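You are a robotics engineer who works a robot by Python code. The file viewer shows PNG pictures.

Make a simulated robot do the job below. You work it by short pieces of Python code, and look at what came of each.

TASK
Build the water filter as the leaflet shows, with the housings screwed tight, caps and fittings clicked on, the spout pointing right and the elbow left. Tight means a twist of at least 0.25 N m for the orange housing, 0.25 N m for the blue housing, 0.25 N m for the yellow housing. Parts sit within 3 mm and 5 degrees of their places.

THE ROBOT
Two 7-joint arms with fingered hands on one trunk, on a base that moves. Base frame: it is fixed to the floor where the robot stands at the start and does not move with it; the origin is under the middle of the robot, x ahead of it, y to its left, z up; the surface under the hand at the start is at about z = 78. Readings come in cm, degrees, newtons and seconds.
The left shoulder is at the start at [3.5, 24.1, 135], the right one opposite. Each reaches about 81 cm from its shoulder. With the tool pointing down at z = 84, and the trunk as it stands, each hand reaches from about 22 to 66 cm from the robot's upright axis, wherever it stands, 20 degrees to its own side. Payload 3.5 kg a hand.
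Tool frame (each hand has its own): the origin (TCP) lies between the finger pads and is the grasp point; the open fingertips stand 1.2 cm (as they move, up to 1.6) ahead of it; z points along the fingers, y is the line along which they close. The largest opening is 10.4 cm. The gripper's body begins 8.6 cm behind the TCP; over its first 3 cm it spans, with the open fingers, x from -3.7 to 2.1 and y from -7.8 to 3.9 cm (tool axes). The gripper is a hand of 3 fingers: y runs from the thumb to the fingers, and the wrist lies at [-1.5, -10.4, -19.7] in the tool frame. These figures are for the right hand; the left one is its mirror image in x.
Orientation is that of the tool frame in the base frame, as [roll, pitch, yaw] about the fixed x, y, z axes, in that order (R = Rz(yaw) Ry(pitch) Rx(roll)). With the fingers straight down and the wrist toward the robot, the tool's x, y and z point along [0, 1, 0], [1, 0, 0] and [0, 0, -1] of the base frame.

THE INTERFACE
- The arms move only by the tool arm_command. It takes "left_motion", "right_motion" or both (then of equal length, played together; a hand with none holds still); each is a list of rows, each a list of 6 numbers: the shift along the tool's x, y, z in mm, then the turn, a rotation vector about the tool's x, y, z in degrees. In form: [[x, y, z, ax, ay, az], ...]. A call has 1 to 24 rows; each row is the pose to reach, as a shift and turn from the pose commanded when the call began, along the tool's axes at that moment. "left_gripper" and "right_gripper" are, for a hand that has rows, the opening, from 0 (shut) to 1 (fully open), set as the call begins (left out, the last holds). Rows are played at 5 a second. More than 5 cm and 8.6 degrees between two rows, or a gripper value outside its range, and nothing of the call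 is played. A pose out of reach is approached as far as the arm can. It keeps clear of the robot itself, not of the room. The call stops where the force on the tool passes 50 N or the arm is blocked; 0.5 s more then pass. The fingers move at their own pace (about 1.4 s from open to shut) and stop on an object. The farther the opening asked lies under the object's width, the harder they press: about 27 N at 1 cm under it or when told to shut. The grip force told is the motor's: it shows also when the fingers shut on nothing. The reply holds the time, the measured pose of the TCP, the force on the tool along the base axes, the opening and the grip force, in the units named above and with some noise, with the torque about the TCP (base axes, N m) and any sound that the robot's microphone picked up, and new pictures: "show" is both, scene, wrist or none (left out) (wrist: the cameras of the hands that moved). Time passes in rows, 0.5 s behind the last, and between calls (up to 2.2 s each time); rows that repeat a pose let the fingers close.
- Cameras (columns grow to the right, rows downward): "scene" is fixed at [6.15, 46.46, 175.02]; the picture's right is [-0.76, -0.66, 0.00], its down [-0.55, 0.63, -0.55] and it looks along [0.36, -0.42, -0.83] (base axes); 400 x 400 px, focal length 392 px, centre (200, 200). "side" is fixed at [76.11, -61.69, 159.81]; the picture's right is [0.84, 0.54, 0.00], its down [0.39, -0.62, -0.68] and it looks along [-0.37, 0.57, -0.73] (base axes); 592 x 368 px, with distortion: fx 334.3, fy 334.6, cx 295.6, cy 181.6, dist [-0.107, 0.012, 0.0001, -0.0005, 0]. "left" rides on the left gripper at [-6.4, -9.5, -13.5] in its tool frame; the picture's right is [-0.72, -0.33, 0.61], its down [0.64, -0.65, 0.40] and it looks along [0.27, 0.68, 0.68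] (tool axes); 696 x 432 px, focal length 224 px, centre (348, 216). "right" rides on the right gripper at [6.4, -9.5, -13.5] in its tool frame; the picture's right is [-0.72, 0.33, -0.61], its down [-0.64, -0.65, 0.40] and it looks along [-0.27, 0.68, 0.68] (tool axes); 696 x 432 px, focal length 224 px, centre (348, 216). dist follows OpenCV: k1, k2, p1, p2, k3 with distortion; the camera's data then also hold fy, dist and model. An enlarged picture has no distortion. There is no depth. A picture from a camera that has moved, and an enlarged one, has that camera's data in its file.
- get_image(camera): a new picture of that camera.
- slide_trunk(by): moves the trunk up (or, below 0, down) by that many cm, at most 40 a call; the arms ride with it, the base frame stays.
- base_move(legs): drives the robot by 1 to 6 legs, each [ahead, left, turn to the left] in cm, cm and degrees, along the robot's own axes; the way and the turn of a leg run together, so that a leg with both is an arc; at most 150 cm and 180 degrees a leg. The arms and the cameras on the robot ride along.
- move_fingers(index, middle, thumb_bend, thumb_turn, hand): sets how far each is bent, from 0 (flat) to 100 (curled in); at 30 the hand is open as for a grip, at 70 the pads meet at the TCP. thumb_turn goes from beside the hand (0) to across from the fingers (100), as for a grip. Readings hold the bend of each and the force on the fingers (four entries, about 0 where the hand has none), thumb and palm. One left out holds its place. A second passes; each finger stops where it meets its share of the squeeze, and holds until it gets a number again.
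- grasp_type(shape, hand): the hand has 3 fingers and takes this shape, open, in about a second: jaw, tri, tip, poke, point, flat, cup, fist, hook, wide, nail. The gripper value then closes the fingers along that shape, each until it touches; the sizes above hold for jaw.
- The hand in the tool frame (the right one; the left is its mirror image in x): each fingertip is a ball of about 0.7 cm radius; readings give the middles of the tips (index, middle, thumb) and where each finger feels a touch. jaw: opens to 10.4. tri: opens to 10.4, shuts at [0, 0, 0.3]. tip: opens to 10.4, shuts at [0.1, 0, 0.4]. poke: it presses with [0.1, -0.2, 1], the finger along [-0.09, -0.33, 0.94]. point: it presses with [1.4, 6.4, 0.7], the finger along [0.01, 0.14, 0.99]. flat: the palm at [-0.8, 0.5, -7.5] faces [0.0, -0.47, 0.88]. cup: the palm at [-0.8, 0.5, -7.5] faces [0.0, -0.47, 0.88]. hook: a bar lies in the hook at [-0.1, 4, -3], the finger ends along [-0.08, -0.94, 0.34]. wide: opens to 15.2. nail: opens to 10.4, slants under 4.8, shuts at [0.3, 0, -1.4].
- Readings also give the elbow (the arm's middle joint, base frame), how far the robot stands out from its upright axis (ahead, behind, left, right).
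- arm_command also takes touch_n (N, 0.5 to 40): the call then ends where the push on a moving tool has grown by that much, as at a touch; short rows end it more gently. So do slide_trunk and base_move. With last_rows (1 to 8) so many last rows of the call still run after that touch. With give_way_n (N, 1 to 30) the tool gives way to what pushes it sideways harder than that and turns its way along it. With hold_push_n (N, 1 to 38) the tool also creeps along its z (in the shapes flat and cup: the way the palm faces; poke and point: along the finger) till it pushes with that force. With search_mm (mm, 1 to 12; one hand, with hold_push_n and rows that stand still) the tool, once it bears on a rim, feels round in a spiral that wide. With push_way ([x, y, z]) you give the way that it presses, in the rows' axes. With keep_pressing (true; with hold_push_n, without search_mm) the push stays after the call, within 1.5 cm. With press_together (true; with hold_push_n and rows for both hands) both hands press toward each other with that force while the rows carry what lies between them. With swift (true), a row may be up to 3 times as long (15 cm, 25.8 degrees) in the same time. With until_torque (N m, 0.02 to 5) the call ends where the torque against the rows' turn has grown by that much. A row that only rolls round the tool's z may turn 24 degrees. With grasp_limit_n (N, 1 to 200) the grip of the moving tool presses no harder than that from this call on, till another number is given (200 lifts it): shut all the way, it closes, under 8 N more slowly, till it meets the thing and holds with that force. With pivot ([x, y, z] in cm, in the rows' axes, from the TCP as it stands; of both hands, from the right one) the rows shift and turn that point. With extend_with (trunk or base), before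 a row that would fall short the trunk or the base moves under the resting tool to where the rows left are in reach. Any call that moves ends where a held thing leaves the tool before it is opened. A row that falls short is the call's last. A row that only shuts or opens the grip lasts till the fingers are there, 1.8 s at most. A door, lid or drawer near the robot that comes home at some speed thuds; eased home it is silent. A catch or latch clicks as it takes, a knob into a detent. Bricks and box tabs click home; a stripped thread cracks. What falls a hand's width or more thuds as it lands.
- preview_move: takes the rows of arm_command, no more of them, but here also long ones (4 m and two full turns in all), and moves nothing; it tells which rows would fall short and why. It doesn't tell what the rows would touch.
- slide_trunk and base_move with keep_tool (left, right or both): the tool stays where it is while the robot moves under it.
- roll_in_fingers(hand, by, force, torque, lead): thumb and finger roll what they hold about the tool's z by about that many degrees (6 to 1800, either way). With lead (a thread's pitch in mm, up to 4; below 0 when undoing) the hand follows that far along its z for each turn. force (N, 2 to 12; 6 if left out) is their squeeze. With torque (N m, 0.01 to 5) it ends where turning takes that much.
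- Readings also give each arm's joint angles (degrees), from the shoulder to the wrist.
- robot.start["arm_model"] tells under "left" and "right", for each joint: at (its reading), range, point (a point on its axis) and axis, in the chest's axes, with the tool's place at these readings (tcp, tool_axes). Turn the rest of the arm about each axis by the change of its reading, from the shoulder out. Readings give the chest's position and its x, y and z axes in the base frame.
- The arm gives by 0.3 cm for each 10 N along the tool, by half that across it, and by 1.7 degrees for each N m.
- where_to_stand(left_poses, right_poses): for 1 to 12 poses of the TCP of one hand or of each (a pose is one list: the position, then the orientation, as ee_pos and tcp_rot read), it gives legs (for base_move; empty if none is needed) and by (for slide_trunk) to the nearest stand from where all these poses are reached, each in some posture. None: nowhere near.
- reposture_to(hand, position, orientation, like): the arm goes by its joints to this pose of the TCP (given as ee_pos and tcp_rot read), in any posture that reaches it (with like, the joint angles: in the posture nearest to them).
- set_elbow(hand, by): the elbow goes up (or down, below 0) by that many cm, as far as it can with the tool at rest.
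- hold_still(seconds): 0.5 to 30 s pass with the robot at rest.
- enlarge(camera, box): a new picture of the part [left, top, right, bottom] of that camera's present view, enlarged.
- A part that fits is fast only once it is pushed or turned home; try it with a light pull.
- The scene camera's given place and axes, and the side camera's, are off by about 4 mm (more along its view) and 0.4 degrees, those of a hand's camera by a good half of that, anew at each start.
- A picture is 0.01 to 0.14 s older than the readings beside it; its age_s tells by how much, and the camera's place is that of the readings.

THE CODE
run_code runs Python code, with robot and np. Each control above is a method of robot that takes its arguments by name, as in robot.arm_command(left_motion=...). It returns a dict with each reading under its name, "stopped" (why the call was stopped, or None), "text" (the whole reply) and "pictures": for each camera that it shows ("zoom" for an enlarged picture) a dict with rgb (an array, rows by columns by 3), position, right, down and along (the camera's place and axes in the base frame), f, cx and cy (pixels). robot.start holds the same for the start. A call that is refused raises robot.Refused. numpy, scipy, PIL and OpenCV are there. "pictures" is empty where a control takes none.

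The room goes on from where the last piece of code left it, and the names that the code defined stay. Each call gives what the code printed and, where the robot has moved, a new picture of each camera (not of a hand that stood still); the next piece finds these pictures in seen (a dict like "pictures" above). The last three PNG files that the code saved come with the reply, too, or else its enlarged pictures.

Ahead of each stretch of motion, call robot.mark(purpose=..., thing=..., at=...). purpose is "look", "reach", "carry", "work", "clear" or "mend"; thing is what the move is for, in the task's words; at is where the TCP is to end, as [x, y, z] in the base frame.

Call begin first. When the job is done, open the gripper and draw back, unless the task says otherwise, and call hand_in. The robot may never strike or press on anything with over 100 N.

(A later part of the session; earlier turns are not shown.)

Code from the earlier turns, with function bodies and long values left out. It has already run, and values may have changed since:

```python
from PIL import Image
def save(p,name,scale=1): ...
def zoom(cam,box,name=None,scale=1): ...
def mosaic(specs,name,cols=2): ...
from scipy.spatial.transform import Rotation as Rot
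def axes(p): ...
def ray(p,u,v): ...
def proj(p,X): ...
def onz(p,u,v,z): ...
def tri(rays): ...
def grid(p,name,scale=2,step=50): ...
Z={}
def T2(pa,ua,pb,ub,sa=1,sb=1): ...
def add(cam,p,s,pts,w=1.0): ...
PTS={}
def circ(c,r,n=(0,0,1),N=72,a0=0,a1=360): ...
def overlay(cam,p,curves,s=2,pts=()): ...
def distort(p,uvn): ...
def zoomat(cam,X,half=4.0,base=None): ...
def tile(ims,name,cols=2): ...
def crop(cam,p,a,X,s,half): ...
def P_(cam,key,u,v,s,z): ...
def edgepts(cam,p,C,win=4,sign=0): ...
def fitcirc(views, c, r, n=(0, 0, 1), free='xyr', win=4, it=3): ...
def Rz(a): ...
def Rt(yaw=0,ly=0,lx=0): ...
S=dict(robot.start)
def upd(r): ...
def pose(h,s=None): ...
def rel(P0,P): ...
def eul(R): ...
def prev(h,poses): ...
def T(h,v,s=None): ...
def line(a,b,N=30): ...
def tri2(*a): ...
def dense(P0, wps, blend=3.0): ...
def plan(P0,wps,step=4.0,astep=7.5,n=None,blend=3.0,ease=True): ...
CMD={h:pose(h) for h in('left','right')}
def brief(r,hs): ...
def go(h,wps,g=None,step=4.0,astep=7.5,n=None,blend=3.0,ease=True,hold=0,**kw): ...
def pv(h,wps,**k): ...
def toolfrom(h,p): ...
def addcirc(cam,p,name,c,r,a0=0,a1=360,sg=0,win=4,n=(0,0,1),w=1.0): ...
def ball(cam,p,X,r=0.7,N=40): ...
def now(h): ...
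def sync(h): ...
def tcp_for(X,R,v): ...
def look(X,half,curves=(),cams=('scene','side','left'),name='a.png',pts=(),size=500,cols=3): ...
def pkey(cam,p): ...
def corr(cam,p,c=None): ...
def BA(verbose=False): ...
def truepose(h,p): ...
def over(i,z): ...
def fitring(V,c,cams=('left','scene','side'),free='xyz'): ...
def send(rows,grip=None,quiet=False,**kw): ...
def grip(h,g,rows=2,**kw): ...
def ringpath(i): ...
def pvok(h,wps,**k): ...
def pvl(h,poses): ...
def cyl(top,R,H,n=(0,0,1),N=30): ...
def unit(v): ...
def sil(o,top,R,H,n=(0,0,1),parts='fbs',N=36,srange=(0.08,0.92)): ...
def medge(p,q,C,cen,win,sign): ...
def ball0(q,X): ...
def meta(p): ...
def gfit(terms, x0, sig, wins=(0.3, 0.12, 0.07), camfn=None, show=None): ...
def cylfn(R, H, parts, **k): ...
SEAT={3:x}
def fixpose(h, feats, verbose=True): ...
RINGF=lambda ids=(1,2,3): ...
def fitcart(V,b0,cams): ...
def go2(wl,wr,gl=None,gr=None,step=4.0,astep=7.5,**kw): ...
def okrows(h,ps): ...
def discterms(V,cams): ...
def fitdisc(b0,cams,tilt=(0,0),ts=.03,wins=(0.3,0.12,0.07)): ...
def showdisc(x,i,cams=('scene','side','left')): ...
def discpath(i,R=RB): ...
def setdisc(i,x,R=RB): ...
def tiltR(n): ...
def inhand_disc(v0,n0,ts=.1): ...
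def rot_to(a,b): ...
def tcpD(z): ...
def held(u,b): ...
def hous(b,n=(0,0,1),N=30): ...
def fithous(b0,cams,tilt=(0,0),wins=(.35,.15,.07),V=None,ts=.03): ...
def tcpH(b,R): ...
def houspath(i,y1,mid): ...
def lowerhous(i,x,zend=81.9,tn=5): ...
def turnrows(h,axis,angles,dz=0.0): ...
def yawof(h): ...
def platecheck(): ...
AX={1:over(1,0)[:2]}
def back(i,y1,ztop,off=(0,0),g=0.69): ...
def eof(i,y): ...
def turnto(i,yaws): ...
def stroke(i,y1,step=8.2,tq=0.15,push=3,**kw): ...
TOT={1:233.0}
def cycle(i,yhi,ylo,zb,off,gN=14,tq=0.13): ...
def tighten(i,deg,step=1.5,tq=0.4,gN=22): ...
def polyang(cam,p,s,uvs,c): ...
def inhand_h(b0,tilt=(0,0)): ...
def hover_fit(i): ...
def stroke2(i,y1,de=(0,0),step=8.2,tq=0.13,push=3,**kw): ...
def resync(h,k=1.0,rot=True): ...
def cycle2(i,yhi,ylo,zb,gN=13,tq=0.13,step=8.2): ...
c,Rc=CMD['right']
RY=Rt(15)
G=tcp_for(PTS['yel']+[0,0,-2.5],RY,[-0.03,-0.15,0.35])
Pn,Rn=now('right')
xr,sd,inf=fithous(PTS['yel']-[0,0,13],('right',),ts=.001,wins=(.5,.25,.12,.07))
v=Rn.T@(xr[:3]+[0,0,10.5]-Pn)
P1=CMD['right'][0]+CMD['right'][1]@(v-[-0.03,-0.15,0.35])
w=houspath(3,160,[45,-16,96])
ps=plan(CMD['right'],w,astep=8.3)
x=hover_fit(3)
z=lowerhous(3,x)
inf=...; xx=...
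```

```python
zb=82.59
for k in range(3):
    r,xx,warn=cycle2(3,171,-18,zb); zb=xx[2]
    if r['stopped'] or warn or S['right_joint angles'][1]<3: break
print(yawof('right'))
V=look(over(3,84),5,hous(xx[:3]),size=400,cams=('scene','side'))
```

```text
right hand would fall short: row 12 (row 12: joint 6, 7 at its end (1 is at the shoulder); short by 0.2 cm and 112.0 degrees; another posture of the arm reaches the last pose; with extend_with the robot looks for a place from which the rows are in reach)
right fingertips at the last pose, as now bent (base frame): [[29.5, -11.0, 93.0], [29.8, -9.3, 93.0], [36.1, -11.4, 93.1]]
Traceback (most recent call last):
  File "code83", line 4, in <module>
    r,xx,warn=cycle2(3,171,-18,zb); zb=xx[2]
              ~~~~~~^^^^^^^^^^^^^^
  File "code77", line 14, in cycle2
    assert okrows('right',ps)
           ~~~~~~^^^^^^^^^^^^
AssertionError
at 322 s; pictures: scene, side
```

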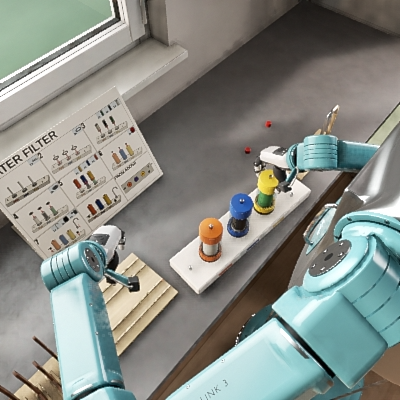

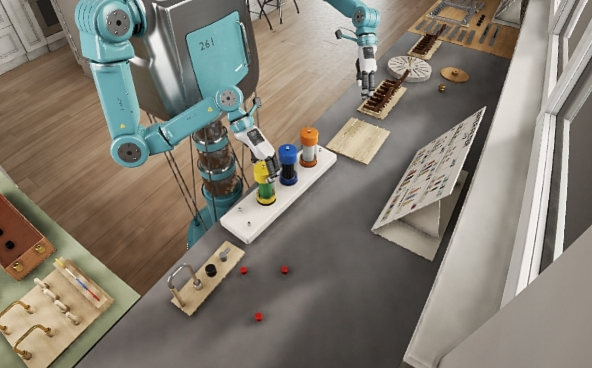

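```python
def relrows(h,ps):
    out=[];prev=np.zeros(3)
    for P in ps:
        r=np.array(rel(CMD[h],P)); v=r[3:]; m=np.linalg.norm(v)
        if m>90:
            v2=v*(1-360/m)
            if np.linalg.norm(v2-prev)<np.linalg.norm(v-prev): v=v2
        prev=v; out.append([float(a) for a in(*r[:3],*v)])
    return out
def okrows(h,ps):
    t=robot.preview_move(**{h+'_motion':relrows(h,ps)})['text']
    if not t.startswith('every row'): print(t)
    return t.startswith('every row')
def send(rows,grip=None,quiet=False,**kw):
    args={h+'_motion':relrows(h,ps) for h,ps in rows.items()}; C0=dict(CMD)
    for h,g in (grip or {}).items(): args[h+'_gripper']=float(g)
    r=upd(robot.arm_command(**args,**kw))
    for h,ps in rows.items():
        CMD[h]=(np.array(ps[-1][0],float),ps[-1][1])
        if any(k in kw for k in('give_way_n','search_mm')) or (r['stopped'] and 'measured one' in r['stopped']): resync(h)
        elif r['stopped']:
            m=(pose(h)[0]+now(h)[0])/2; X,Q=dense(C0[h],ps,0)
            cost=np.linalg.norm(X-m,axis=1)**2+((Q.inv()*Rot.from_matrix(pose(h)[1])).magnitude()*20)**2
            i=np.argmin(cost); CMD[h]=(X[i],Q[i].as_matrix())
            if np.linalg.norm(CMD[h][0]-m)>0.5: print('!! off the path',CMD[h][0],m); resync(h)
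        elif 'hold_push_n' in kw:
            m=(pose(h)[0]+now(h)[0])/2; z=ps[-1][1][:,2] if 'push_way' not in kw else C0[h][1]@np.array(kw['push_way'],float)
            CMD[h]=(CMD[h][0]+z*((m-CMD[h][0])@z),ps[-1][1])
    if not quiet or r['stopped']: brief(r,rows.keys())
    elif 'leant' in r['text'] or 'sound' in r['text']: brief(r,rows.keys())
    return r
for k in range(3):
    r,xx,warn=cycle2(3,171,-18,zb); zb=xx[2]
    if r['stopped'] or warn or S['right_joint angles'][1]<3: break
print(yawof('right'))
V=look(over(3,84),5,hous(xx[:3]),size=400,cams=('scene','side'))
```

```text
total 364 F [1.5, -0.2, 1.8] M [-0.03, -0.05, 0.03] open 4.89 elbow [5.29, -29.74, 105.28] j2,j6 14.6 -95.7 []
   sync (array([ 0.18, -0.05, -0.11]), array([-0.01, -0.13, -0.14])) bottom [ 32.72 -10.89  82.48] []
total 553 F [3.0, 0.7, 2.4] M [0.0, 0.04, 0.01] open 4.79 elbow [4.19, -29.12, 105.26] j2,j6 13.5 -93.5 []
   sync (array([-0.09, -0.03, -0.05]), array([-0.11,  0.53,  0.01])) bottom [ 32.71 -10.89  82.38] []
total 742 F [0.9, 0.5, 2.3] M [0.04, 0.04, 0.06] open 4.71 elbow [4.46, -28.87, 104.95] j2,j6 12.9 -94.3 []
   sync (array([-0.16,  0.07, -0.12]), array([-0.03, -0.15, -0.06])) bottom [ 32.72 -10.9   82.26] []
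-17.999999999999986
at 355 s; pictures: scene, right, side, a.png
```

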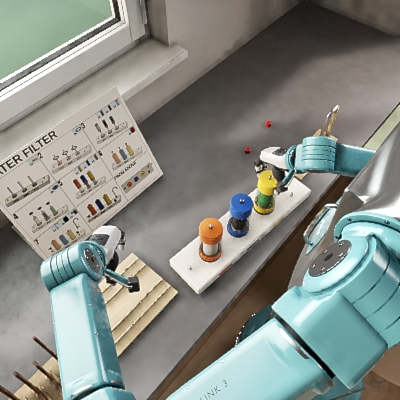

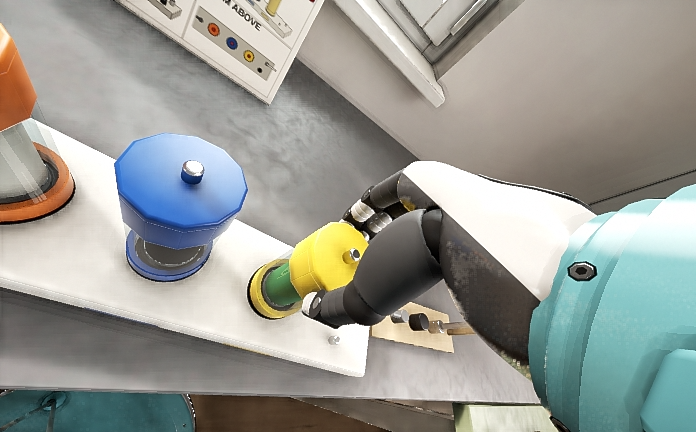

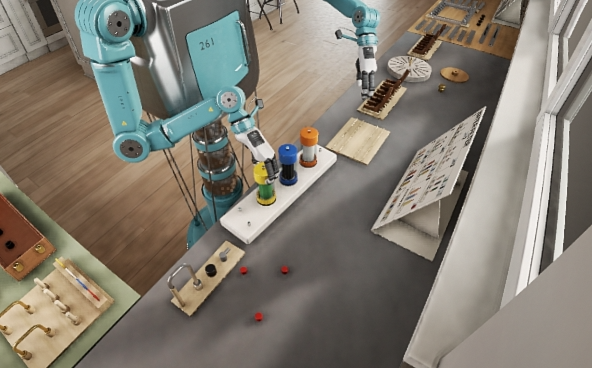

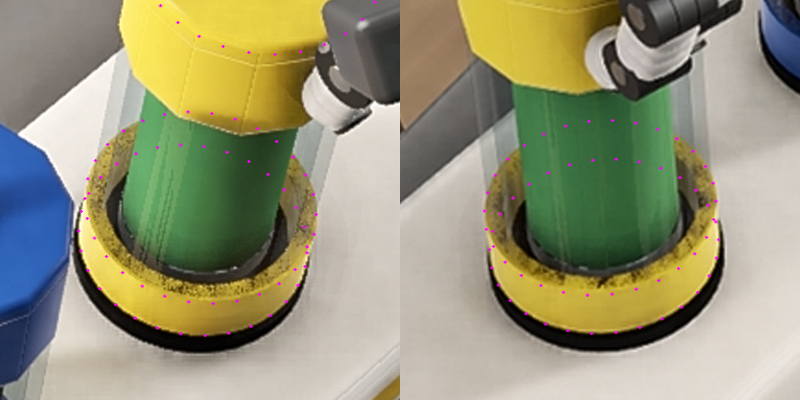

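```python
for k in range(2):
    r,xx,warn=cycle2(3,171,-20,zb); zb=xx[2]
    if r['stopped'] or warn or S['right_joint angles'][1]<3: break
print(yawof('right'))
if r['stopped'] and 'torque' in r['stopped'] and TOT[3]>1080:
    r=tighten(3,8)
    platecheck()
V=look(over(3,84),5,hous(xx[:3]),size=400,cams=('scene','side'))
```

```text
total 933 F [0.3, -3.4, 1.8] M [-0.03, 0.0, 0.05] open 4.91 elbow [4.07, -27.84, 104.91] j2,j6 11.1 -94.5 []
   sync (array([-0.08, -0.21, -0.03]), array([ 0.12, -0.03,  0.11])) bottom [ 32.72 -10.9   82.15] []
t 375.6 stopped: stopped in row 23 (right hand): the torque grew by the amount asked; the commanded pose is now the measured one
  right pos [33.01, -10.84, 92.75] rot [-180.0, -0.5, 92.9] F [0.8, -1.0, 0.1] M [-0.01, 0.0, 0.01] open 4.76 grip 13.0 ff [8.8, 5.2, 0.1, 0.0, 11.7, 0.0] tips [[0.64, 2.91, 0.27], [-1.13, 2.77, 0.45], [0.04, -3.71, 0.33]]
   | right_touch: [[0.37, 2.45, 0.45], [-0.97, 2.32, 0.43], [0.06, -3.21, 0.29]]
   | right joints allow a turn about the tool's z of: [50.0, -270.0]
   | stopped in row 23 (right hand): the torque grew by the amount asked; the commanded pose is now the measured one
total 1101 F [0.8, -1.0, 0.1] M [-0.01, 0.0, 0.01] open 4.76 elbow [5.08, -34.16, 106.63] j2,j6 22.6 -82.7 []
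   sync (array([-0.05,  0.05, -0.15]), array([-0.17, -0.18,  0.08])) bottom [ 32.72 -10.89  82.08] []
2.8929429311291486
t 377.0 stopped: None
  right pos [33.08, -10.66, 92.77] rot [180.0, -0.8, 85.4] F [2.3, 1.2, 0.3] M [0.0, 0.02, 0.34] open 4.53 grip 22.3 ff [14.4, 9.2, 0.0, 0.0, 19.3, 0.1] tips [[0.53, 2.8, 0.4], [-1.13, 2.77, 0.45], [-0.24, -3.6, 0.34]]
   | right_touch: [[0.52, 2.48, 0.43], [-1.06, 2.32, 0.45], [-0.44, -3.3, 0.33]]
   | right joints allow a turn about the tool's z of: [40.0, -280.0]
turned 8.0 measured yaw -4.599999999999994
ring shifts [(array([-0.02, -0.02]), [36, 30]), (array([ 0.  , -0.01]), [34, 36])]
at 377 s; pictures: scene, right, side, a.png
```

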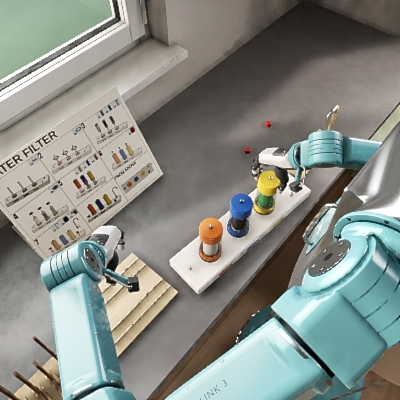

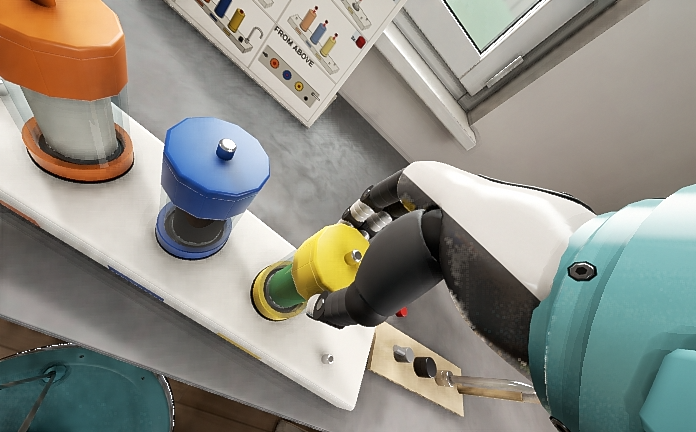

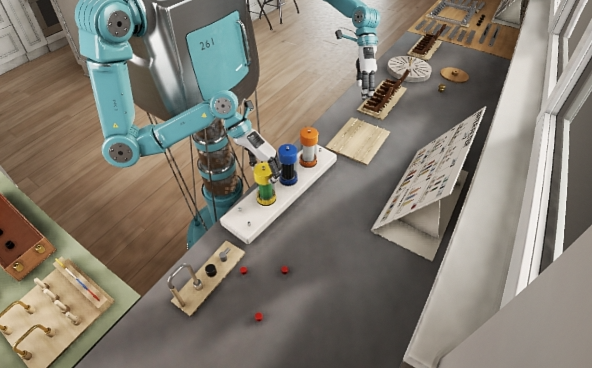

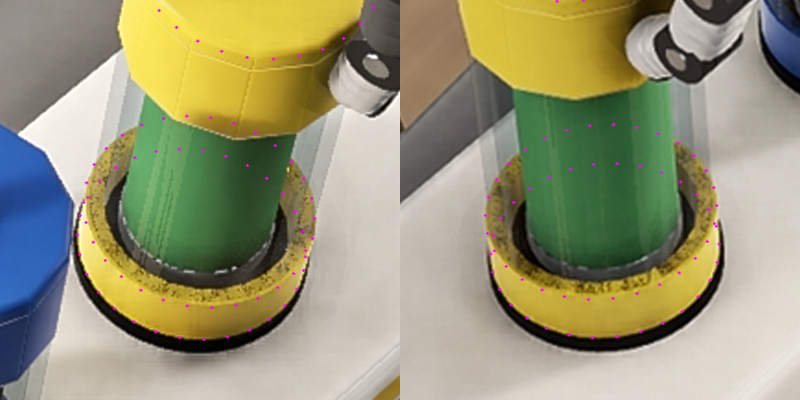

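```python
r=tighten(3,2.6,step=1.3)
def fitc(b0,R,H,cams,parts='fbs',free=(),sig=(.3,.3,.3),wins=(.3,.15,.07),half=None,sg=0,tilt=None,ts=.03):
    V={c:zoomat(c,np.array(b0)+[0,0,H/2],half or max(2.2,R*2)) for c in cams}
    def fn(x,o):
        k=3; n=np.array([0,0,1.])
        if tilt is not None: n=unit([x[3],x[4],1]);k=5
        r_=x[k] if 'R' in free else R; h_=x[k+1] if 'H' in free else H
        t=x[:3]+h_*n; return sil(o,t,r_,h_,n,parts,N=20,srange=(.2,.8)),t-n*h_/2
    x0=[*b0]+(list(tilt) if tilt is not None else [])+([R,H] if free else [])
    s_=list(sig)+([ts,ts] if tilt is not None else [])+([.2,.3] if free else [])
    return gfit([(c,V[c],fn,sg) for c in cams],x0,s_,wins=wins)
CAP={}
for k in('capA','capB','capC'):
    CAP[k],sd,inf=fitc(PTS[k]-[0,0,1.25],.85,1.25,('scene','side'),free='RH'); print(k,CAP[k],inf)
ims=[]
for k in CAP:
    x_=CAP[k]; look(x_[:3]+[0,0,.6],2.5,cyl(x_[:3]+[0,0,x_[4]],x_[3],x_[4],N=16),size=300,cams=('scene','side'),name='t.png'); ims.append(np.array(Image.open('t.png')))
tile(ims,'a.png',3)
import os; os.remove('t.png')
```

```text
t 377.7 stopped: None
  right pos [33.15, -10.71, 92.88] rot [-180.0, -0.8, 83.1] F [2.0, 2.6, -0.6] M [0.0, -0.01, 0.36] open 4.53 grip 21.7 ff [15.4, 8.9, 0.0, 0.0, 19.4, 0.1] tips [[0.53, 2.8, 0.4], [-1.13, 2.77, 0.45], [-0.23, -3.62, 0.3]]
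   | right_touch: [[0.47, 2.5, 0.45], [-1.01, 2.45, 0.41], [-0.19, -3.22, 0.28]]
   | right joints allow a turn about the tool's z of: [40.0, -280.0]
turned 2.6 measured yaw -6.900000000000006
capA [ 50.029 -26.733  77.941   0.891   1.257] [('scene', 48, 76), ('side', 80, 80)]
capB [ 40.891 -32.942  78.157   0.902   1.185] [('scene', 10, 36), ('side', 80, 80)]
capC [ 51.846 -40.825  77.922   0.895   1.236] [('scene', 57, 77), ('side', 80, 80)]
at 378 s; pictures: scene, side, a.png
```

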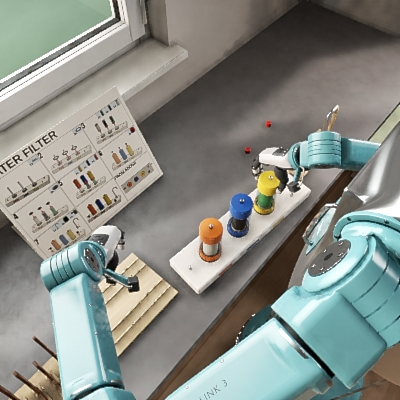

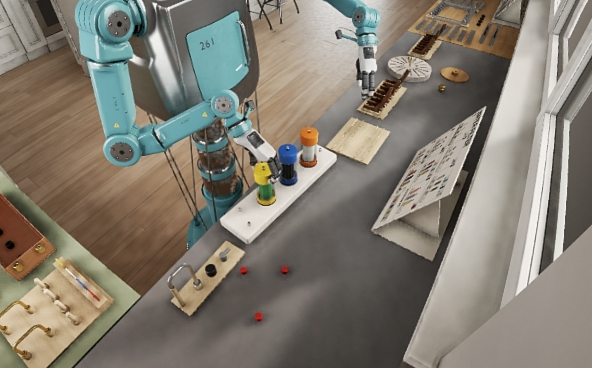

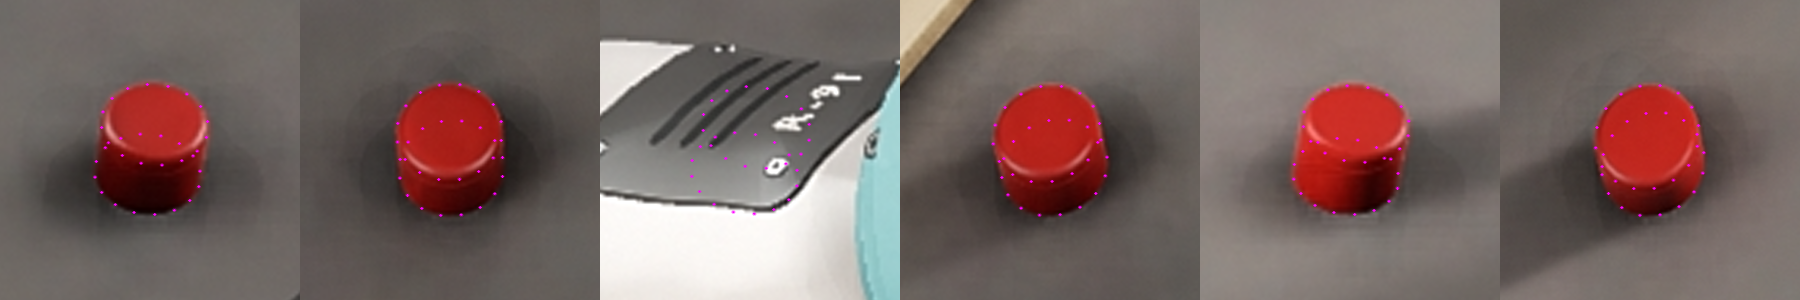

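```python
def fitZ(b0,R,H,views,parts='fbs',wins=(.3,.15,.07)):
    def fn(x,o):
        t=x[:3]+[0,0,x[4]]; return sil(o,t,x[3],x[4],(0,0,1),parts,N=20,srange=(.2,.8)),t-[0,0,x[4]/2]
    return gfit([(c,Z[k],fn,0) for c,k in views],[*b0,R,H],[.3,.3,.1,.2,.3],wins=wins)
VW=[('scene','sc_fit'),('side','sd_fit'),('right','r_fit'),('left','l7')]
KN=fitZ([*PTS['knob'][:2],78.63],1.55,2.45,VW);print(KN[0],KN[2])
EL=fitZ([*PTS['elb'][:2],78.63],1.05,2.45,VW);print(EL[0],EL[2])
SP=fitZ([34.16,-43.1,78.63],1.2,2.4,VW);print(SP[0],SP[2])
print('elbow tip',tri2(('scene',Z['sc_fit'],413,774,3),('left',Z['l7'],742,443,2),('right',Z['r_fit'],370,432,2)))
print('support top',tri2(('scene',Z['sc_fit'],870,158,3),('side',Z['sd_fit'],254,437,2)))
print('support foot',tri2(('scene',Z['sc_fit'],770,420,3),('side',Z['sd_fit'],352,598,2),('left',Z['l7'],1272,266,2)))
xs=SP[0][0]
def onx(cam,p,u,v,s,x):
    o,d=ray(corr(cam,p),u/s,v/s); return o+d*(x-o[0])/d[0]
for uv in[(484,385),(450,310),(418,245),(400,230),(370,235),(310,283),(250,340),(232,375),(232,405),(252,435)]: print(np.round(onx('side',Z['sd_fit'],*uv,2,xs),2))
```

```text
[ 34.109 -38.129  78.736   1.376   2.294] [('scene', 60, 77), ('side', 69, 80), ('right', 52, 79), ('left', 71, 79)]
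[ 34.098 -33.118  78.712   0.96    2.348] [('scene', 61, 73), ('side', 53, 77), ('right', 56, 70), ('left', 55, 70)]
[ 34.107 -43.141  78.716   1.081   2.313] [('scene', 21, 67), ('side', 31, 62), ('right', 45, 58), ('left', 51, 64)]
elbow tip (array([ 34.12 , -30.59 ,  80.626]), [0.07878129935119466, 0.06581665865021598, 0.017014952403940773])
support top (array([ 34.043, -49.06 ,  88.711]), [0.034505954566792424, 0.03450595456678187])
support foot (array([ 34.107, -49.173,  78.802]), [0.011723106367002837, 0.0033546540341544795, 0.009805016509177361])
[ 34.11 -43.15  81.48]
[ 34.11 -43.09  85.89]
[ 34.11 -43.11  89.55]
[ 34.11 -43.36  90.75]
[ 34.11 -44.13  91.66]
[ 34.11 -46.03  92.14]
[ 34.11 -47.98  92.3 ]
[ 34.11 -48.77  91.76]
[ 34.11 -49.14  90.76]
[ 34.11 -49.12  89.02]
at 378 s; pictures: none, as the robot has not moved
```

```python
robot.mark(purpose='clear',thing='yellow housing',at=list(map(float,CMD['right'][0])))
grip('right',0.70,1,quiet=True); print(resync('right'))
c,Rc=CMD['right']; RC=Rt(5)
G=tcp_for([*CAP['capC'][:2],79.0],RC,[-0.15,-0.1,0.35])
robot.mark(purpose='reach',thing='first red cap',at=list(map(float,G)))
go('right',[(c+[0,0,4.5],Rc)],n=2,ease=False,quiet=True) if False else None
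w=[(c+[0,0,6.5],Rc,2.5),(np.array([47,-31,97.]),RC,6),(G+[0,0,8],RC,3),(G+[0,0,2.6],RC)]
assert pvok('right',w+[(G,RC)])
ps=plan(CMD['right'],w)
# rise clear of the housing with the fingers wide, then narrow them on the way
send({'right':ps[:2]},quiet=True)
send({'right':ps[2:]},{'right':0.28}); print(resync('right'),S['right_joint angles'])
def intool(b0,R,H,wins=(.5,.25,.12,.06),tilt=None,parts='fbs',ts=.05):
    Pn,Rn=now('right'); xr,sd,inf=fitc(b0,R,H,('right',),wins=wins,tilt=tilt,parts=parts,ts=ts); v=Rn.T@(xr[:3]-Pn)
    print('bottom in tool',v,'sd',sd,inf); return v,xr
v,xr=intool(CAP['capC'][:3],.895,1.25)
print('by fixed cams',CMD['right'][1].T@(CAP['capC'][:3]-CMD['right'][0]))
look(xr[:3]+[0,0,1.5],4,cyl(xr[:3]+[0,0,1.25],.895,1.25,N=16),size=500,cams=('scene','side','right'),pts=list(CMD['right'][0]+np.array(S['right_fingertips'])@CMD['right'][1].T));
```

```text
(array([-0.04,  0.13, -0.06]), array([0.3 , 0.02, 0.12]))
t 382.7 stopped: None
  right pos [52.06, -40.73, 82.17] rot [-180.0, 0.4, 95.0] F [0.2, -0.4, 0.2] M [0.0, 0.0, 0.03] open 2.89 grip 0.2 ff [0.0, 0.0, 0.0, 0.0, 0.1, 0.1] tips [[0.54, 2.22, 0.36], [-1.07, 2.14, 0.31], [0.07, -2.23, 0.32]]
   | right joints allow a turn about the tool's z of: [90.0, -30.0]
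(array([ 0.05, -0.1 ,  0.17]), array([-0.37, -0.09,  0.01])) [24.8, 32.9, -20.4, 55.9, 47.4, -37.0, -13.9]
bottom in tool [ 0.073 -0.105  4.183] sd [0.036 0.018 0.062] [('right', 59, 66)]
by fixed cams [-0.021 -0.145  4.196]
at 383 s; pictures: scene, right, side, a.png
```

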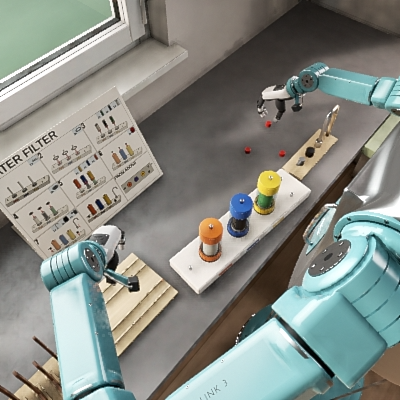

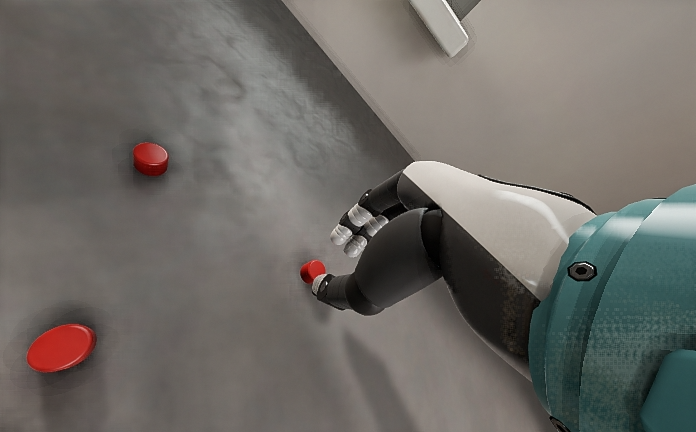

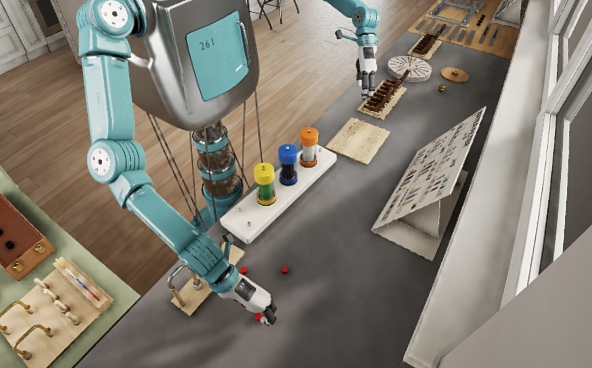

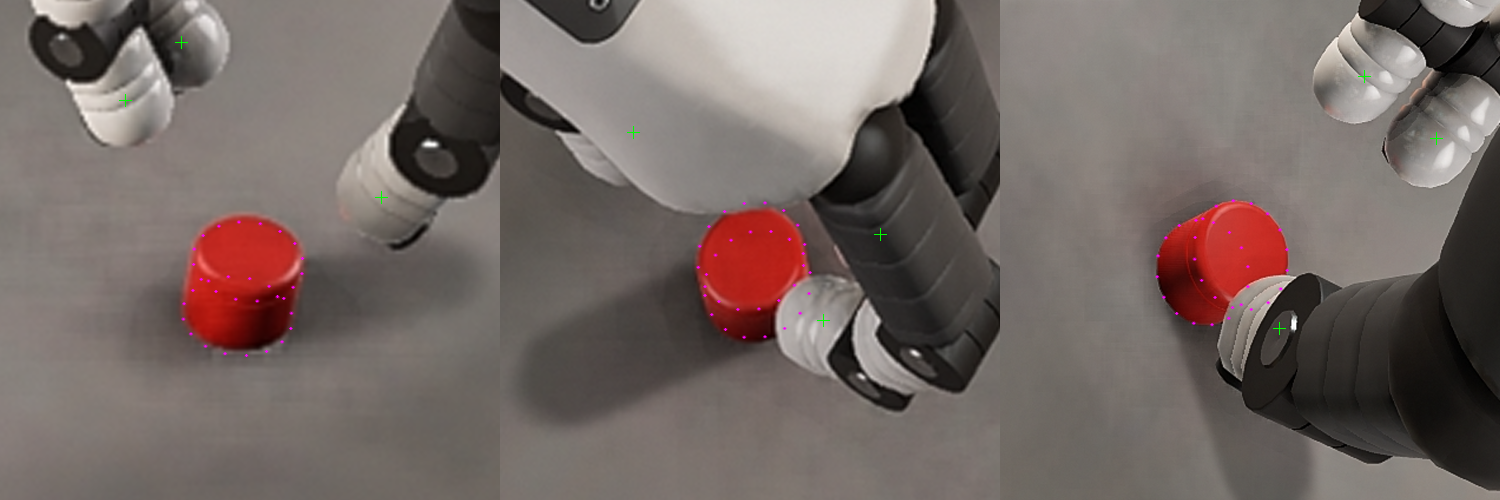

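```python
def descend(v,want,R,tn=2.5,us=(.4,.72,.9,1.0)):
    c,Rc=CMD['right']; T0=c+Rc@np.array(v); P1=T0-R@np.array(want)
    return send({'right':[(c+(P1-c)*np.array([min(1,u*1.6),min(1,u*1.6),u]),R) for u in us]},touch_n=tn)
r=descend([0.04,-0.12,4.19],[-0.2,-0.1,1.3],RC)
c=CMD['right'][0]
if r['stopped']: c=c+[0,0,0.05]
r=send({'right':[(c,RC)]*2},{'right':0.0},grasp_limit_n=15)
v,xr=intool(CAP['capC'][:3],.895,1.25,tilt=(0,0))
print(xr)
look(xr[:3]+[0,0,.8],3,cyl(xr[:3]+[0,0,1.25],.895,1.25,N=16),size=500,cams=('scene','side','right'));
```

```text
t 384.3 stopped: None
  right pos [51.93, -40.52, 79.38] rot [-179.8, 0.0, 95.1] F [-0.4, 0.3, -0.4] M [0.04, 0.01, -0.03] open 2.89 grip 0.0 ff [0.0, 0.1, 0.0, 0.0, 0.0, 0.1] tips [[0.54, 2.22, 0.36], [-1.07, 2.14, 0.31], [0.07, -2.23, 0.32]]
   | right joints allow a turn about the tool's z of: [0.0, 0.0]
t 385.8 stopped: None
  right pos [51.94, -40.53, 79.41] rot [-179.8, 0.0, 95.1] F [-0.6, 0.2, 1.0] M [0.0, 0.02, 0.05] open 0.93 grip 11.4 ff [4.3, 4.9, 0.0, 0.0, 8.4, 0.0] tips [[0.48, 0.87, 0.33], [-1.1, 0.99, 0.4], [0.11, -1.48, 0.32]]
   | left_mean force: [0.08, 0.27, -0.08]
   | right_mean force: [-0.03, -0.23, 0.24]
   | right_touch: [[0.26, 0.48, 0.32], [-0.86, 0.58, 0.32], [-0.1, -0.94, 0.16]]
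   | right joints allow a turn about the tool's z of: [0.0, 0.0]
bottom in tool [-0.229 -0.205  1.142] sd [0.081 0.041 0.102 0.038 0.028] [('right', 36, 41)]
[ 51.699 -40.922  78.096  -0.016  -0.047]
at 386 s; pictures: scene, right, side, a.png
```

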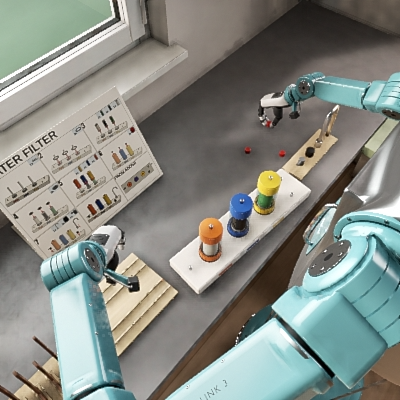

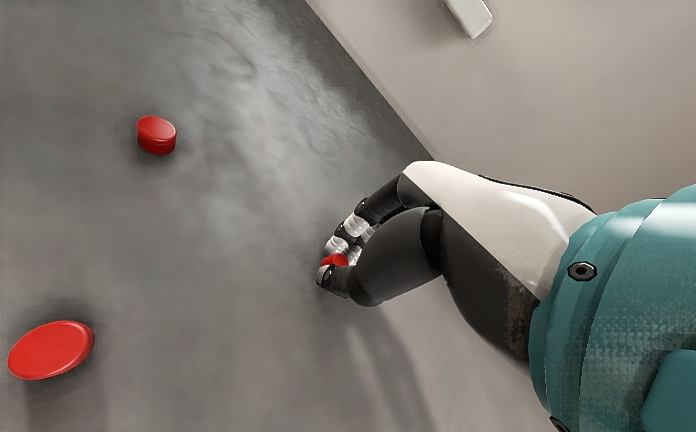

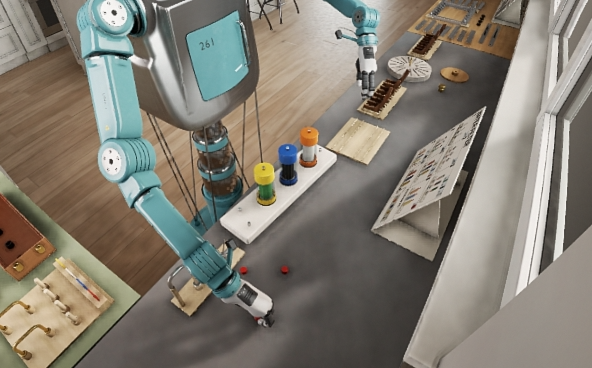

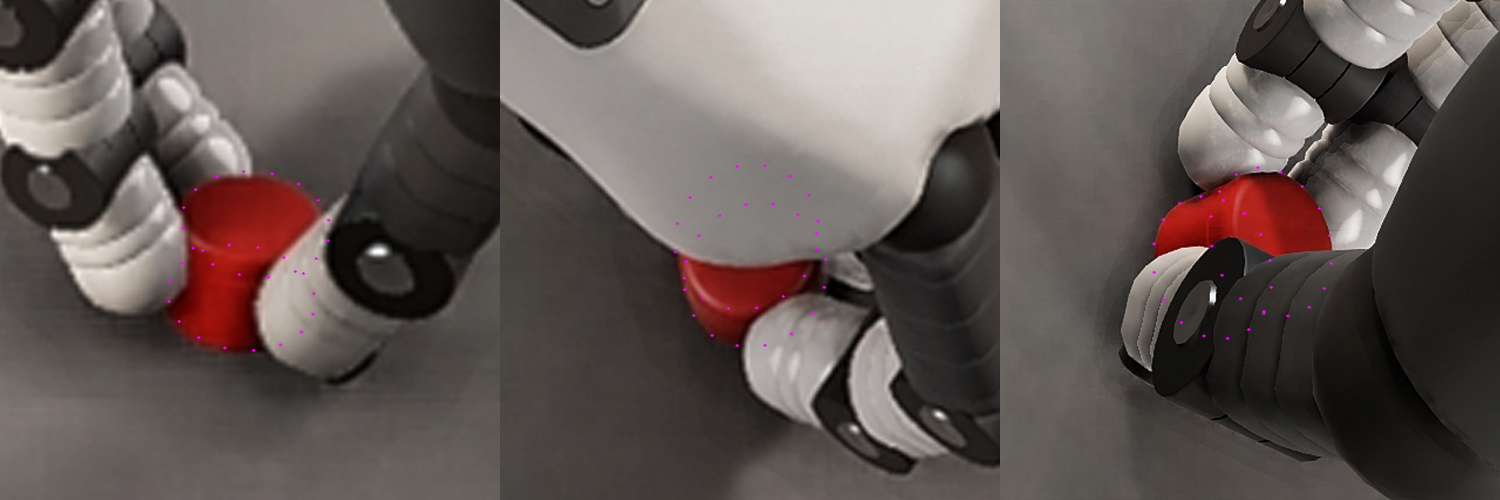

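```python
NIP={}
for i in(1,2,3):
    xx,sd,inf=fitc([*AX[i],94.15],.41,.85,('scene','side'),wins=(.15,.1,.06),half=1.5); NIP[i]=xx; print(i,xx,AX[i],inf)
resync('right',0.7)
vC=np.array([-0.22,-0.22,1.25]); RP={1:Rt(35),2:Rt(20),3:Rt(10)}
def cappath(i):
    c,Rc=CMD['right']; R=RP[i]; t=lambda z: np.array([*AX[i],z])-R@vC
    return [(c+[0,1,13],Rc,7),(t(98.2)+[3.5,-5,0],R,4),(t(97.4),R,1),(t(95.8),R)]
def capcarry(i,name):
    ps=plan(CMD['right'],cappath(i))
    if not okrows('right',ps):
        c,Rc=CMD['right']; pre=[(c+[0,0,z],Rc) for z in(.2,.5,1,2,4)]; ps=pre+plan(pre[-1],cappath(i))
    assert okrows('right',ps)
    robot.mark(purpose='carry',thing=name,at=list(map(float,np.array([*AX[i],95.4]))))
    send({'right':ps}); print(resync('right'),S['right_elbow'])
def hfeats(): return [(np.array([*AX[i],82.08]),2.9,1.5,'b',0) for i in(1,2,3)]+[(SEAT[i],2.99,0.45,'b',1) for i in(1,2,3)]
def capfit(i,z=95.8):
    tp=fixpose('right',hfeats())
    out=[]
    for cams in(('scene','side'),('scene','side','right')):
        xx,sd,inf=fitc([*AX[i],z],.895,1.25,cams,tilt=(0,0),ts=.04,wins=(.4,.2,.1,.06)); print(cams,xx,inf)
    n=unit([xx[3],xx[4],1])
    look(np.array([*AX[i],z]),2.8,cyl(xx[:3]+1.25*n,.895,1.25,n,N=16)+cyl(np.array([*AX[i],95.03]),.41,.88,N=10),size=450,cams=('scene','side','right','left'),cols=4)
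    return xx
capcarry(1,'first red cap'); xx=capfit(1); print(AX[1])
```

```text
1 [34.935  9.956 94.252] [34.966  9.945] [('scene', 36, 73), ('side', 33, 59)]
2 [33.847 -0.468 94.271] [33.84 -0.46] [('scene', 46, 70), ('side', 18, 64)]
3 [ 32.749 -10.897  94.271] [ 32.722 -10.889] [('scene', 46, 71), ('side', 18, 75)]
t 389.9 stopped: None
  right pos [35.23, 10.31, 97.29] rot [179.9, -0.1, 125.0] F [-0.2, 0.4, -0.2] M [0.01, -0.01, -0.01] open 0.77 grip 11.0 ff [2.5, 9.4, 0.1, 0.1, 10.4, 0.0] tips [[0.61, 0.62, 0.31], [-1.19, 0.96, 0.4], [0.09, -1.26, 0.34]]
   | right_touch: [[0.23, 0.46, 0.21], [-1.03, 0.6, 0.4], [-0.21, -0.9, 0.26]]
   | right joints allow a turn about the tool's z of: [10.0, -140.0]
(array([0.14, 0.06, 0.18]), array([ 0.12, -0.1 , -0.07])) [16.55, -21.06, 107.51]
cam offset [ 0.111 -0.105 -0.113  0.009  0.009 -0.036] sd [0.033 0.035 0.027] [(36, 36), (36, 36), (36, 36), (36, 36)] tcp-cmd [ 0.042 -0.104 -0.173] rot [-0.041 -0.092 -0.046]
('scene', 'side') [35.259 10.033 95.878  0.041 -0.003] [('scene', 31, 62), ('side', 39, 67)]
('scene', 'side', 'right') [35.346  9.835 96.055  0.022 -0.033] [('scene', 35, 55), ('side', 36, 65), ('right', 17, 39)]
[34.966  9.945]
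at 390 s; pictures: scene, right, side, a.png
```

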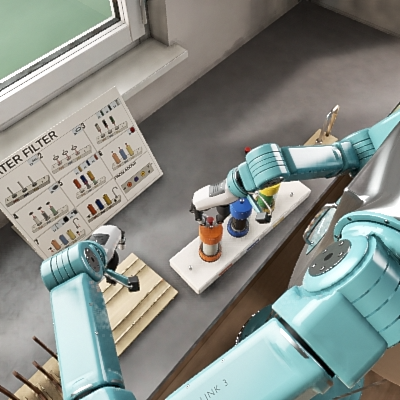

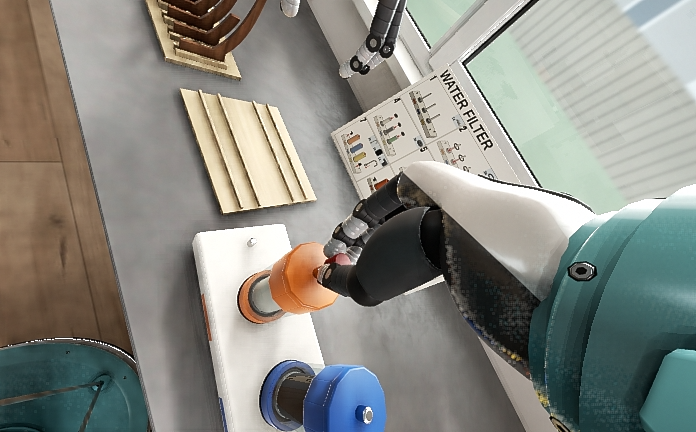

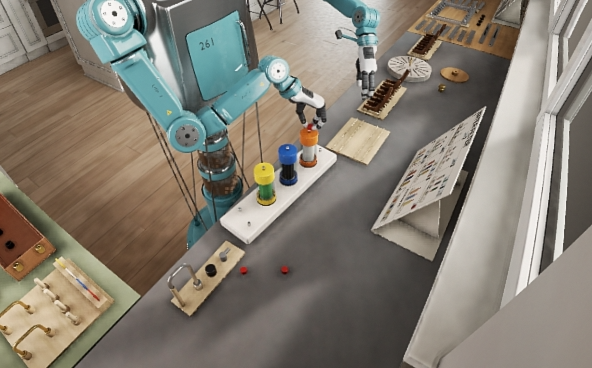

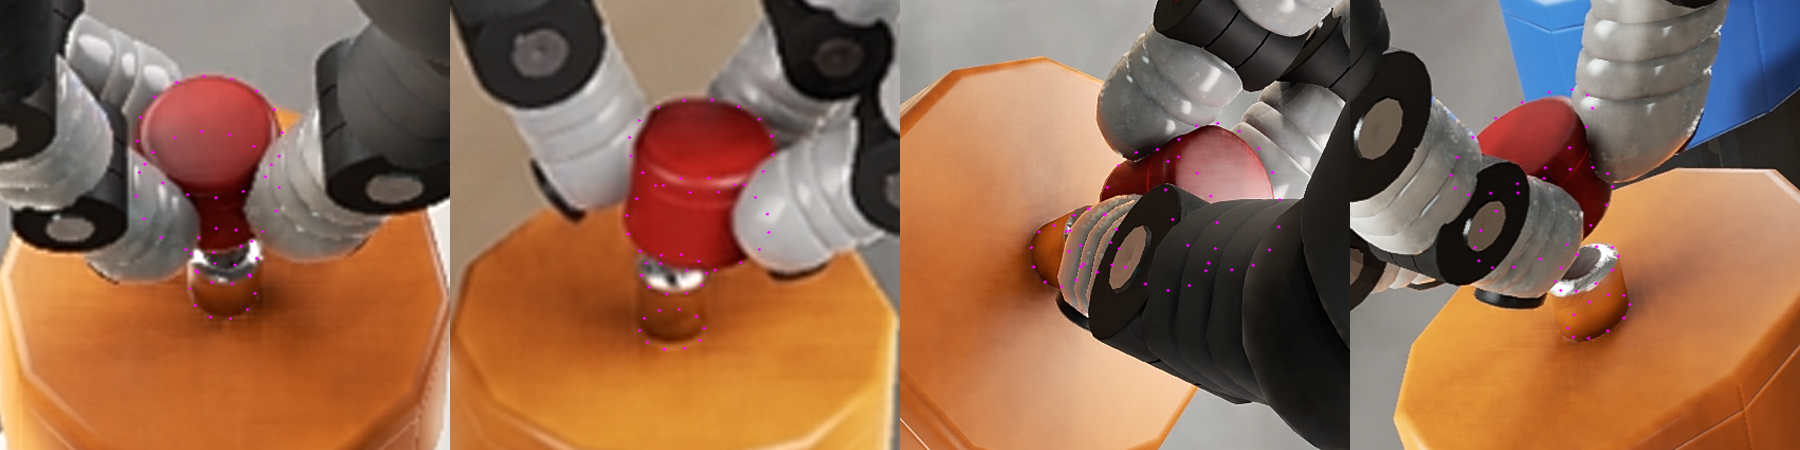

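```python
def redp(p):
    a=np.asarray(p['rgb']).astype(float); m=np.clip((a[...,0]-1.0*np.maximum(a[...,1],a[...,2]))/(a[...,0]+8)*2-1.2*np.clip((a[...,1]-a[...,2])/(a[...,0]+8)*3,0,1),0,0.6)
    q=dict(meta(p)); q['rgb']=np.repeat((m*300)[...,None],3,2); return q
def capfit2(b0,cams,ts=.15,wins=(.3,.15,.08,.05),tilt=(0,0)):
    V={c:zoomat(c,np.array(b0)+[0,0,.6],2.2) for c in cams}
    def mk(parts):
        def fn(x,o):
            n=unit([x[3],x[4],1]); t=x[:3]+1.25*n; return sil(o,t,.895,1.25,n,parts,N=24,srange=(.15,.85)),t-n*.62
        return fn
    T_=[(c,redp(V[c]),mk('fbs'),-1) for c in cams]
    return gfit(T_,[*b0,*tilt],[.3,.3,.3,ts,ts],wins=wins)
fixpose('left',hfeats())
for cams in(('scene','side'),('side','right'),('scene','side','left'),('scene','side','right','left')):
    xx,sd,inf=capfit2([35.3,9.95,95.95],cams); print(cams,xx,sd,inf)
def showcap(xx,i,cams=('scene','side','right','left')):
    n=unit([xx[3],xx[4],1]); look(xx[:3],2.2,cyl(xx[:3]+1.25*n,.895,1.25,n,N=20)+cyl(np.array([*NIP[i][:2],95.1]),.41,.85,N=10),size=450,cams=cams,cols=4)
showcap(xx,1)
Pn,Rn=now('right'); print(Rn.T@(xx[:3]-CMD['right'][0]),Rn.T@unit([xx[3],xx[4],1]))
```

```text
cam offset [ 0.05  -0.142  0.005  0.119  0.063  0.156] sd [0.039 0.018 0.052] [(36, 36), (14, 16), (21, 23), (36, 36), (17, 17), (16, 18)] tcp-cmd [ 0.194 -0.23  -0.079] rot [-0.058  0.087  0.241]
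('scene', 'side') [35.254  9.818 96.064  0.168 -0.05 ] [0.016 0.024 0.008 0.024 0.034] [('scene', 36, 44), ('side', 59, 81)]
('side', 'right') [35.246  9.845 96.045  0.163 -0.075] [0.012 0.014 0.009 0.02  0.019] [('side', 53, 78), ('right', 38, 49)]
('scene', 'side', 'left') [35.278  9.811 96.061  0.136 -0.032] [0.014 0.019 0.007 0.021 0.027] [('scene', 39, 54), ('side', 62, 83), ('left', 14, 36)]
('scene', 'side', 'right', 'left') [35.253  9.807 96.054  0.166 -0.037] [0.011 0.013 0.007 0.016 0.017] [('scene', 37, 46), ('side', 56, 81), ('right', 40, 47), ('left', 12, 37)]
[-0.467 -0.213  1.172] [-0.124  0.117 -0.985]
at 390 s; pictures: a.png
```

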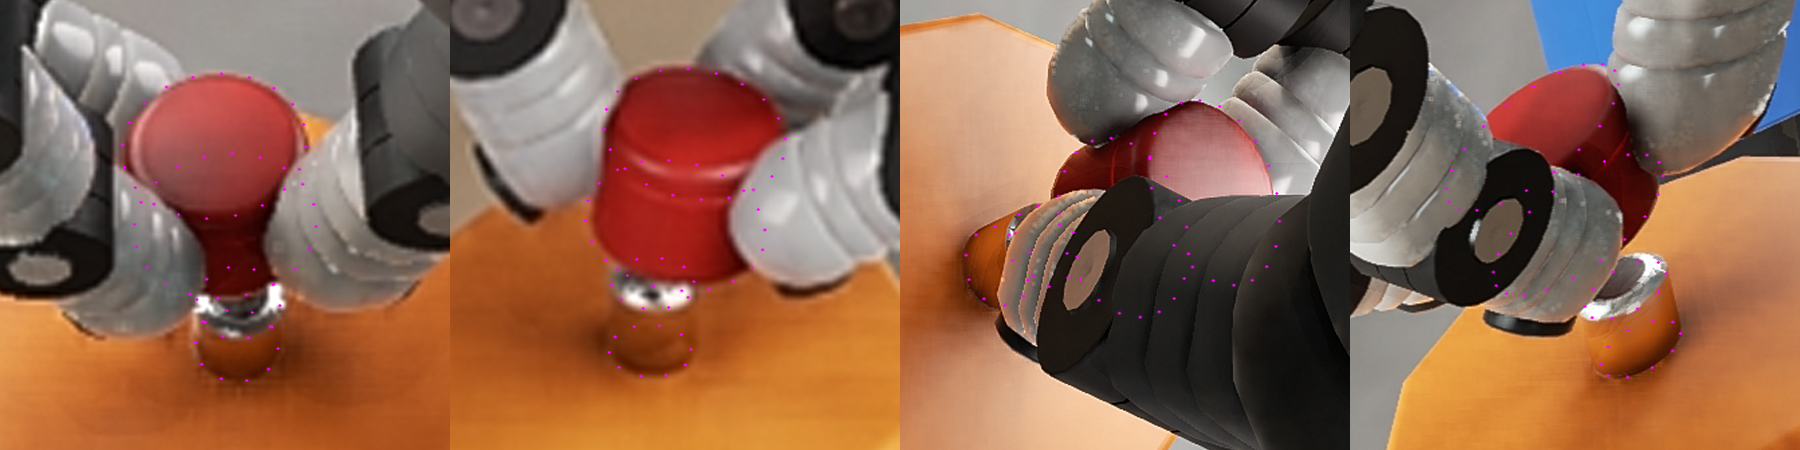

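```python
def setfit(xx,tgt,z0,zend,dyaw=0,tn=8,dz=0.35):
    b0=xx[:3].copy(); Q=Rz(dyaw)@rot_to([xx[3],xx[4],1],[0,0,1]); rv=Rot.from_matrix(Q).as_rotvec(); c,Rc=CMD['right']
    def held(u,b):
        Qu=Rot.from_rotvec(rv*u).as_matrix(); return (np.array(b)+Qu@(c-b0),Qu@Rc)
    n=max(1,int(np.ceil(np.degrees(np.linalg.norm(rv))/8.2))); T0=np.array([*tgt,z0])
    ps=[held(u,b0+(T0-b0)*u) for u in np.linspace(0,1,n+1)[1:]]
    m=int(np.ceil((z0-zend)/dz)); ps+=[held(1,[*tgt,z]) for z in np.linspace(z0,zend,m+1)[1:]]
    assert okrows('right',ps)
    r=send({'right':ps},touch_n=tn)
    z=(pose('right')[0][2]+now('right')[0][2])/2-ps[-1][0][2]+zend; print('bottom z about',z,S['right_elbow']); return r,z
xx=np.array([35.255,9.815,96.05,0.16,-0.045])
r,z=setfit(xx,NIP[1][:2]+[0.01,0],95.55,93.9,dyaw=20)
xx,sd,inf=capfit2([*NIP[1][:2],z],('scene','side','left')); print(xx,inf); showcap(xx,1)
```

```text
t 392.1 stopped: stopped in row 8 (right hand): the force on the tool changed by as much as was asked; the commanded pose now lies on the row's line, as far along as the tool got
  right pos [34.49, 10.37, 95.61] rot [174.0, 7.0, 144.5] F [0.2, -0.8, -0.9] M [0.01, -0.05, 0.0] open 0.85 grip 15.1 ff [5.7, 13.0, 0.0, 0.1, 13.5, 0.0] tips [[0.61, 0.62, 0.31], [-0.89, 1.13, 0.39], [-0.09, -1.3, 0.13]]
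   | right_touch: [[0.16, 0.4, 0.2], [-0.91, 0.72, 0.28], [-0.21, -0.83, 0.17]]
   | right joints allow a turn about the tool's z of: [30.0, -140.0]
   | stopped in row 8 (right hand): the force on the tool changed by as much as was asked; the commanded pose now lies on the row's line, as far along as the tool got
bottom z about 94.46343150867071 [17.19, -24.74, 108.08]
[34.917  9.992 94.476 -0.049  0.046] [('scene', 5, 22), ('side', 30, 54), ('left', 16, 24)]
at 392 s; pictures: scene, right, side, a.png
```

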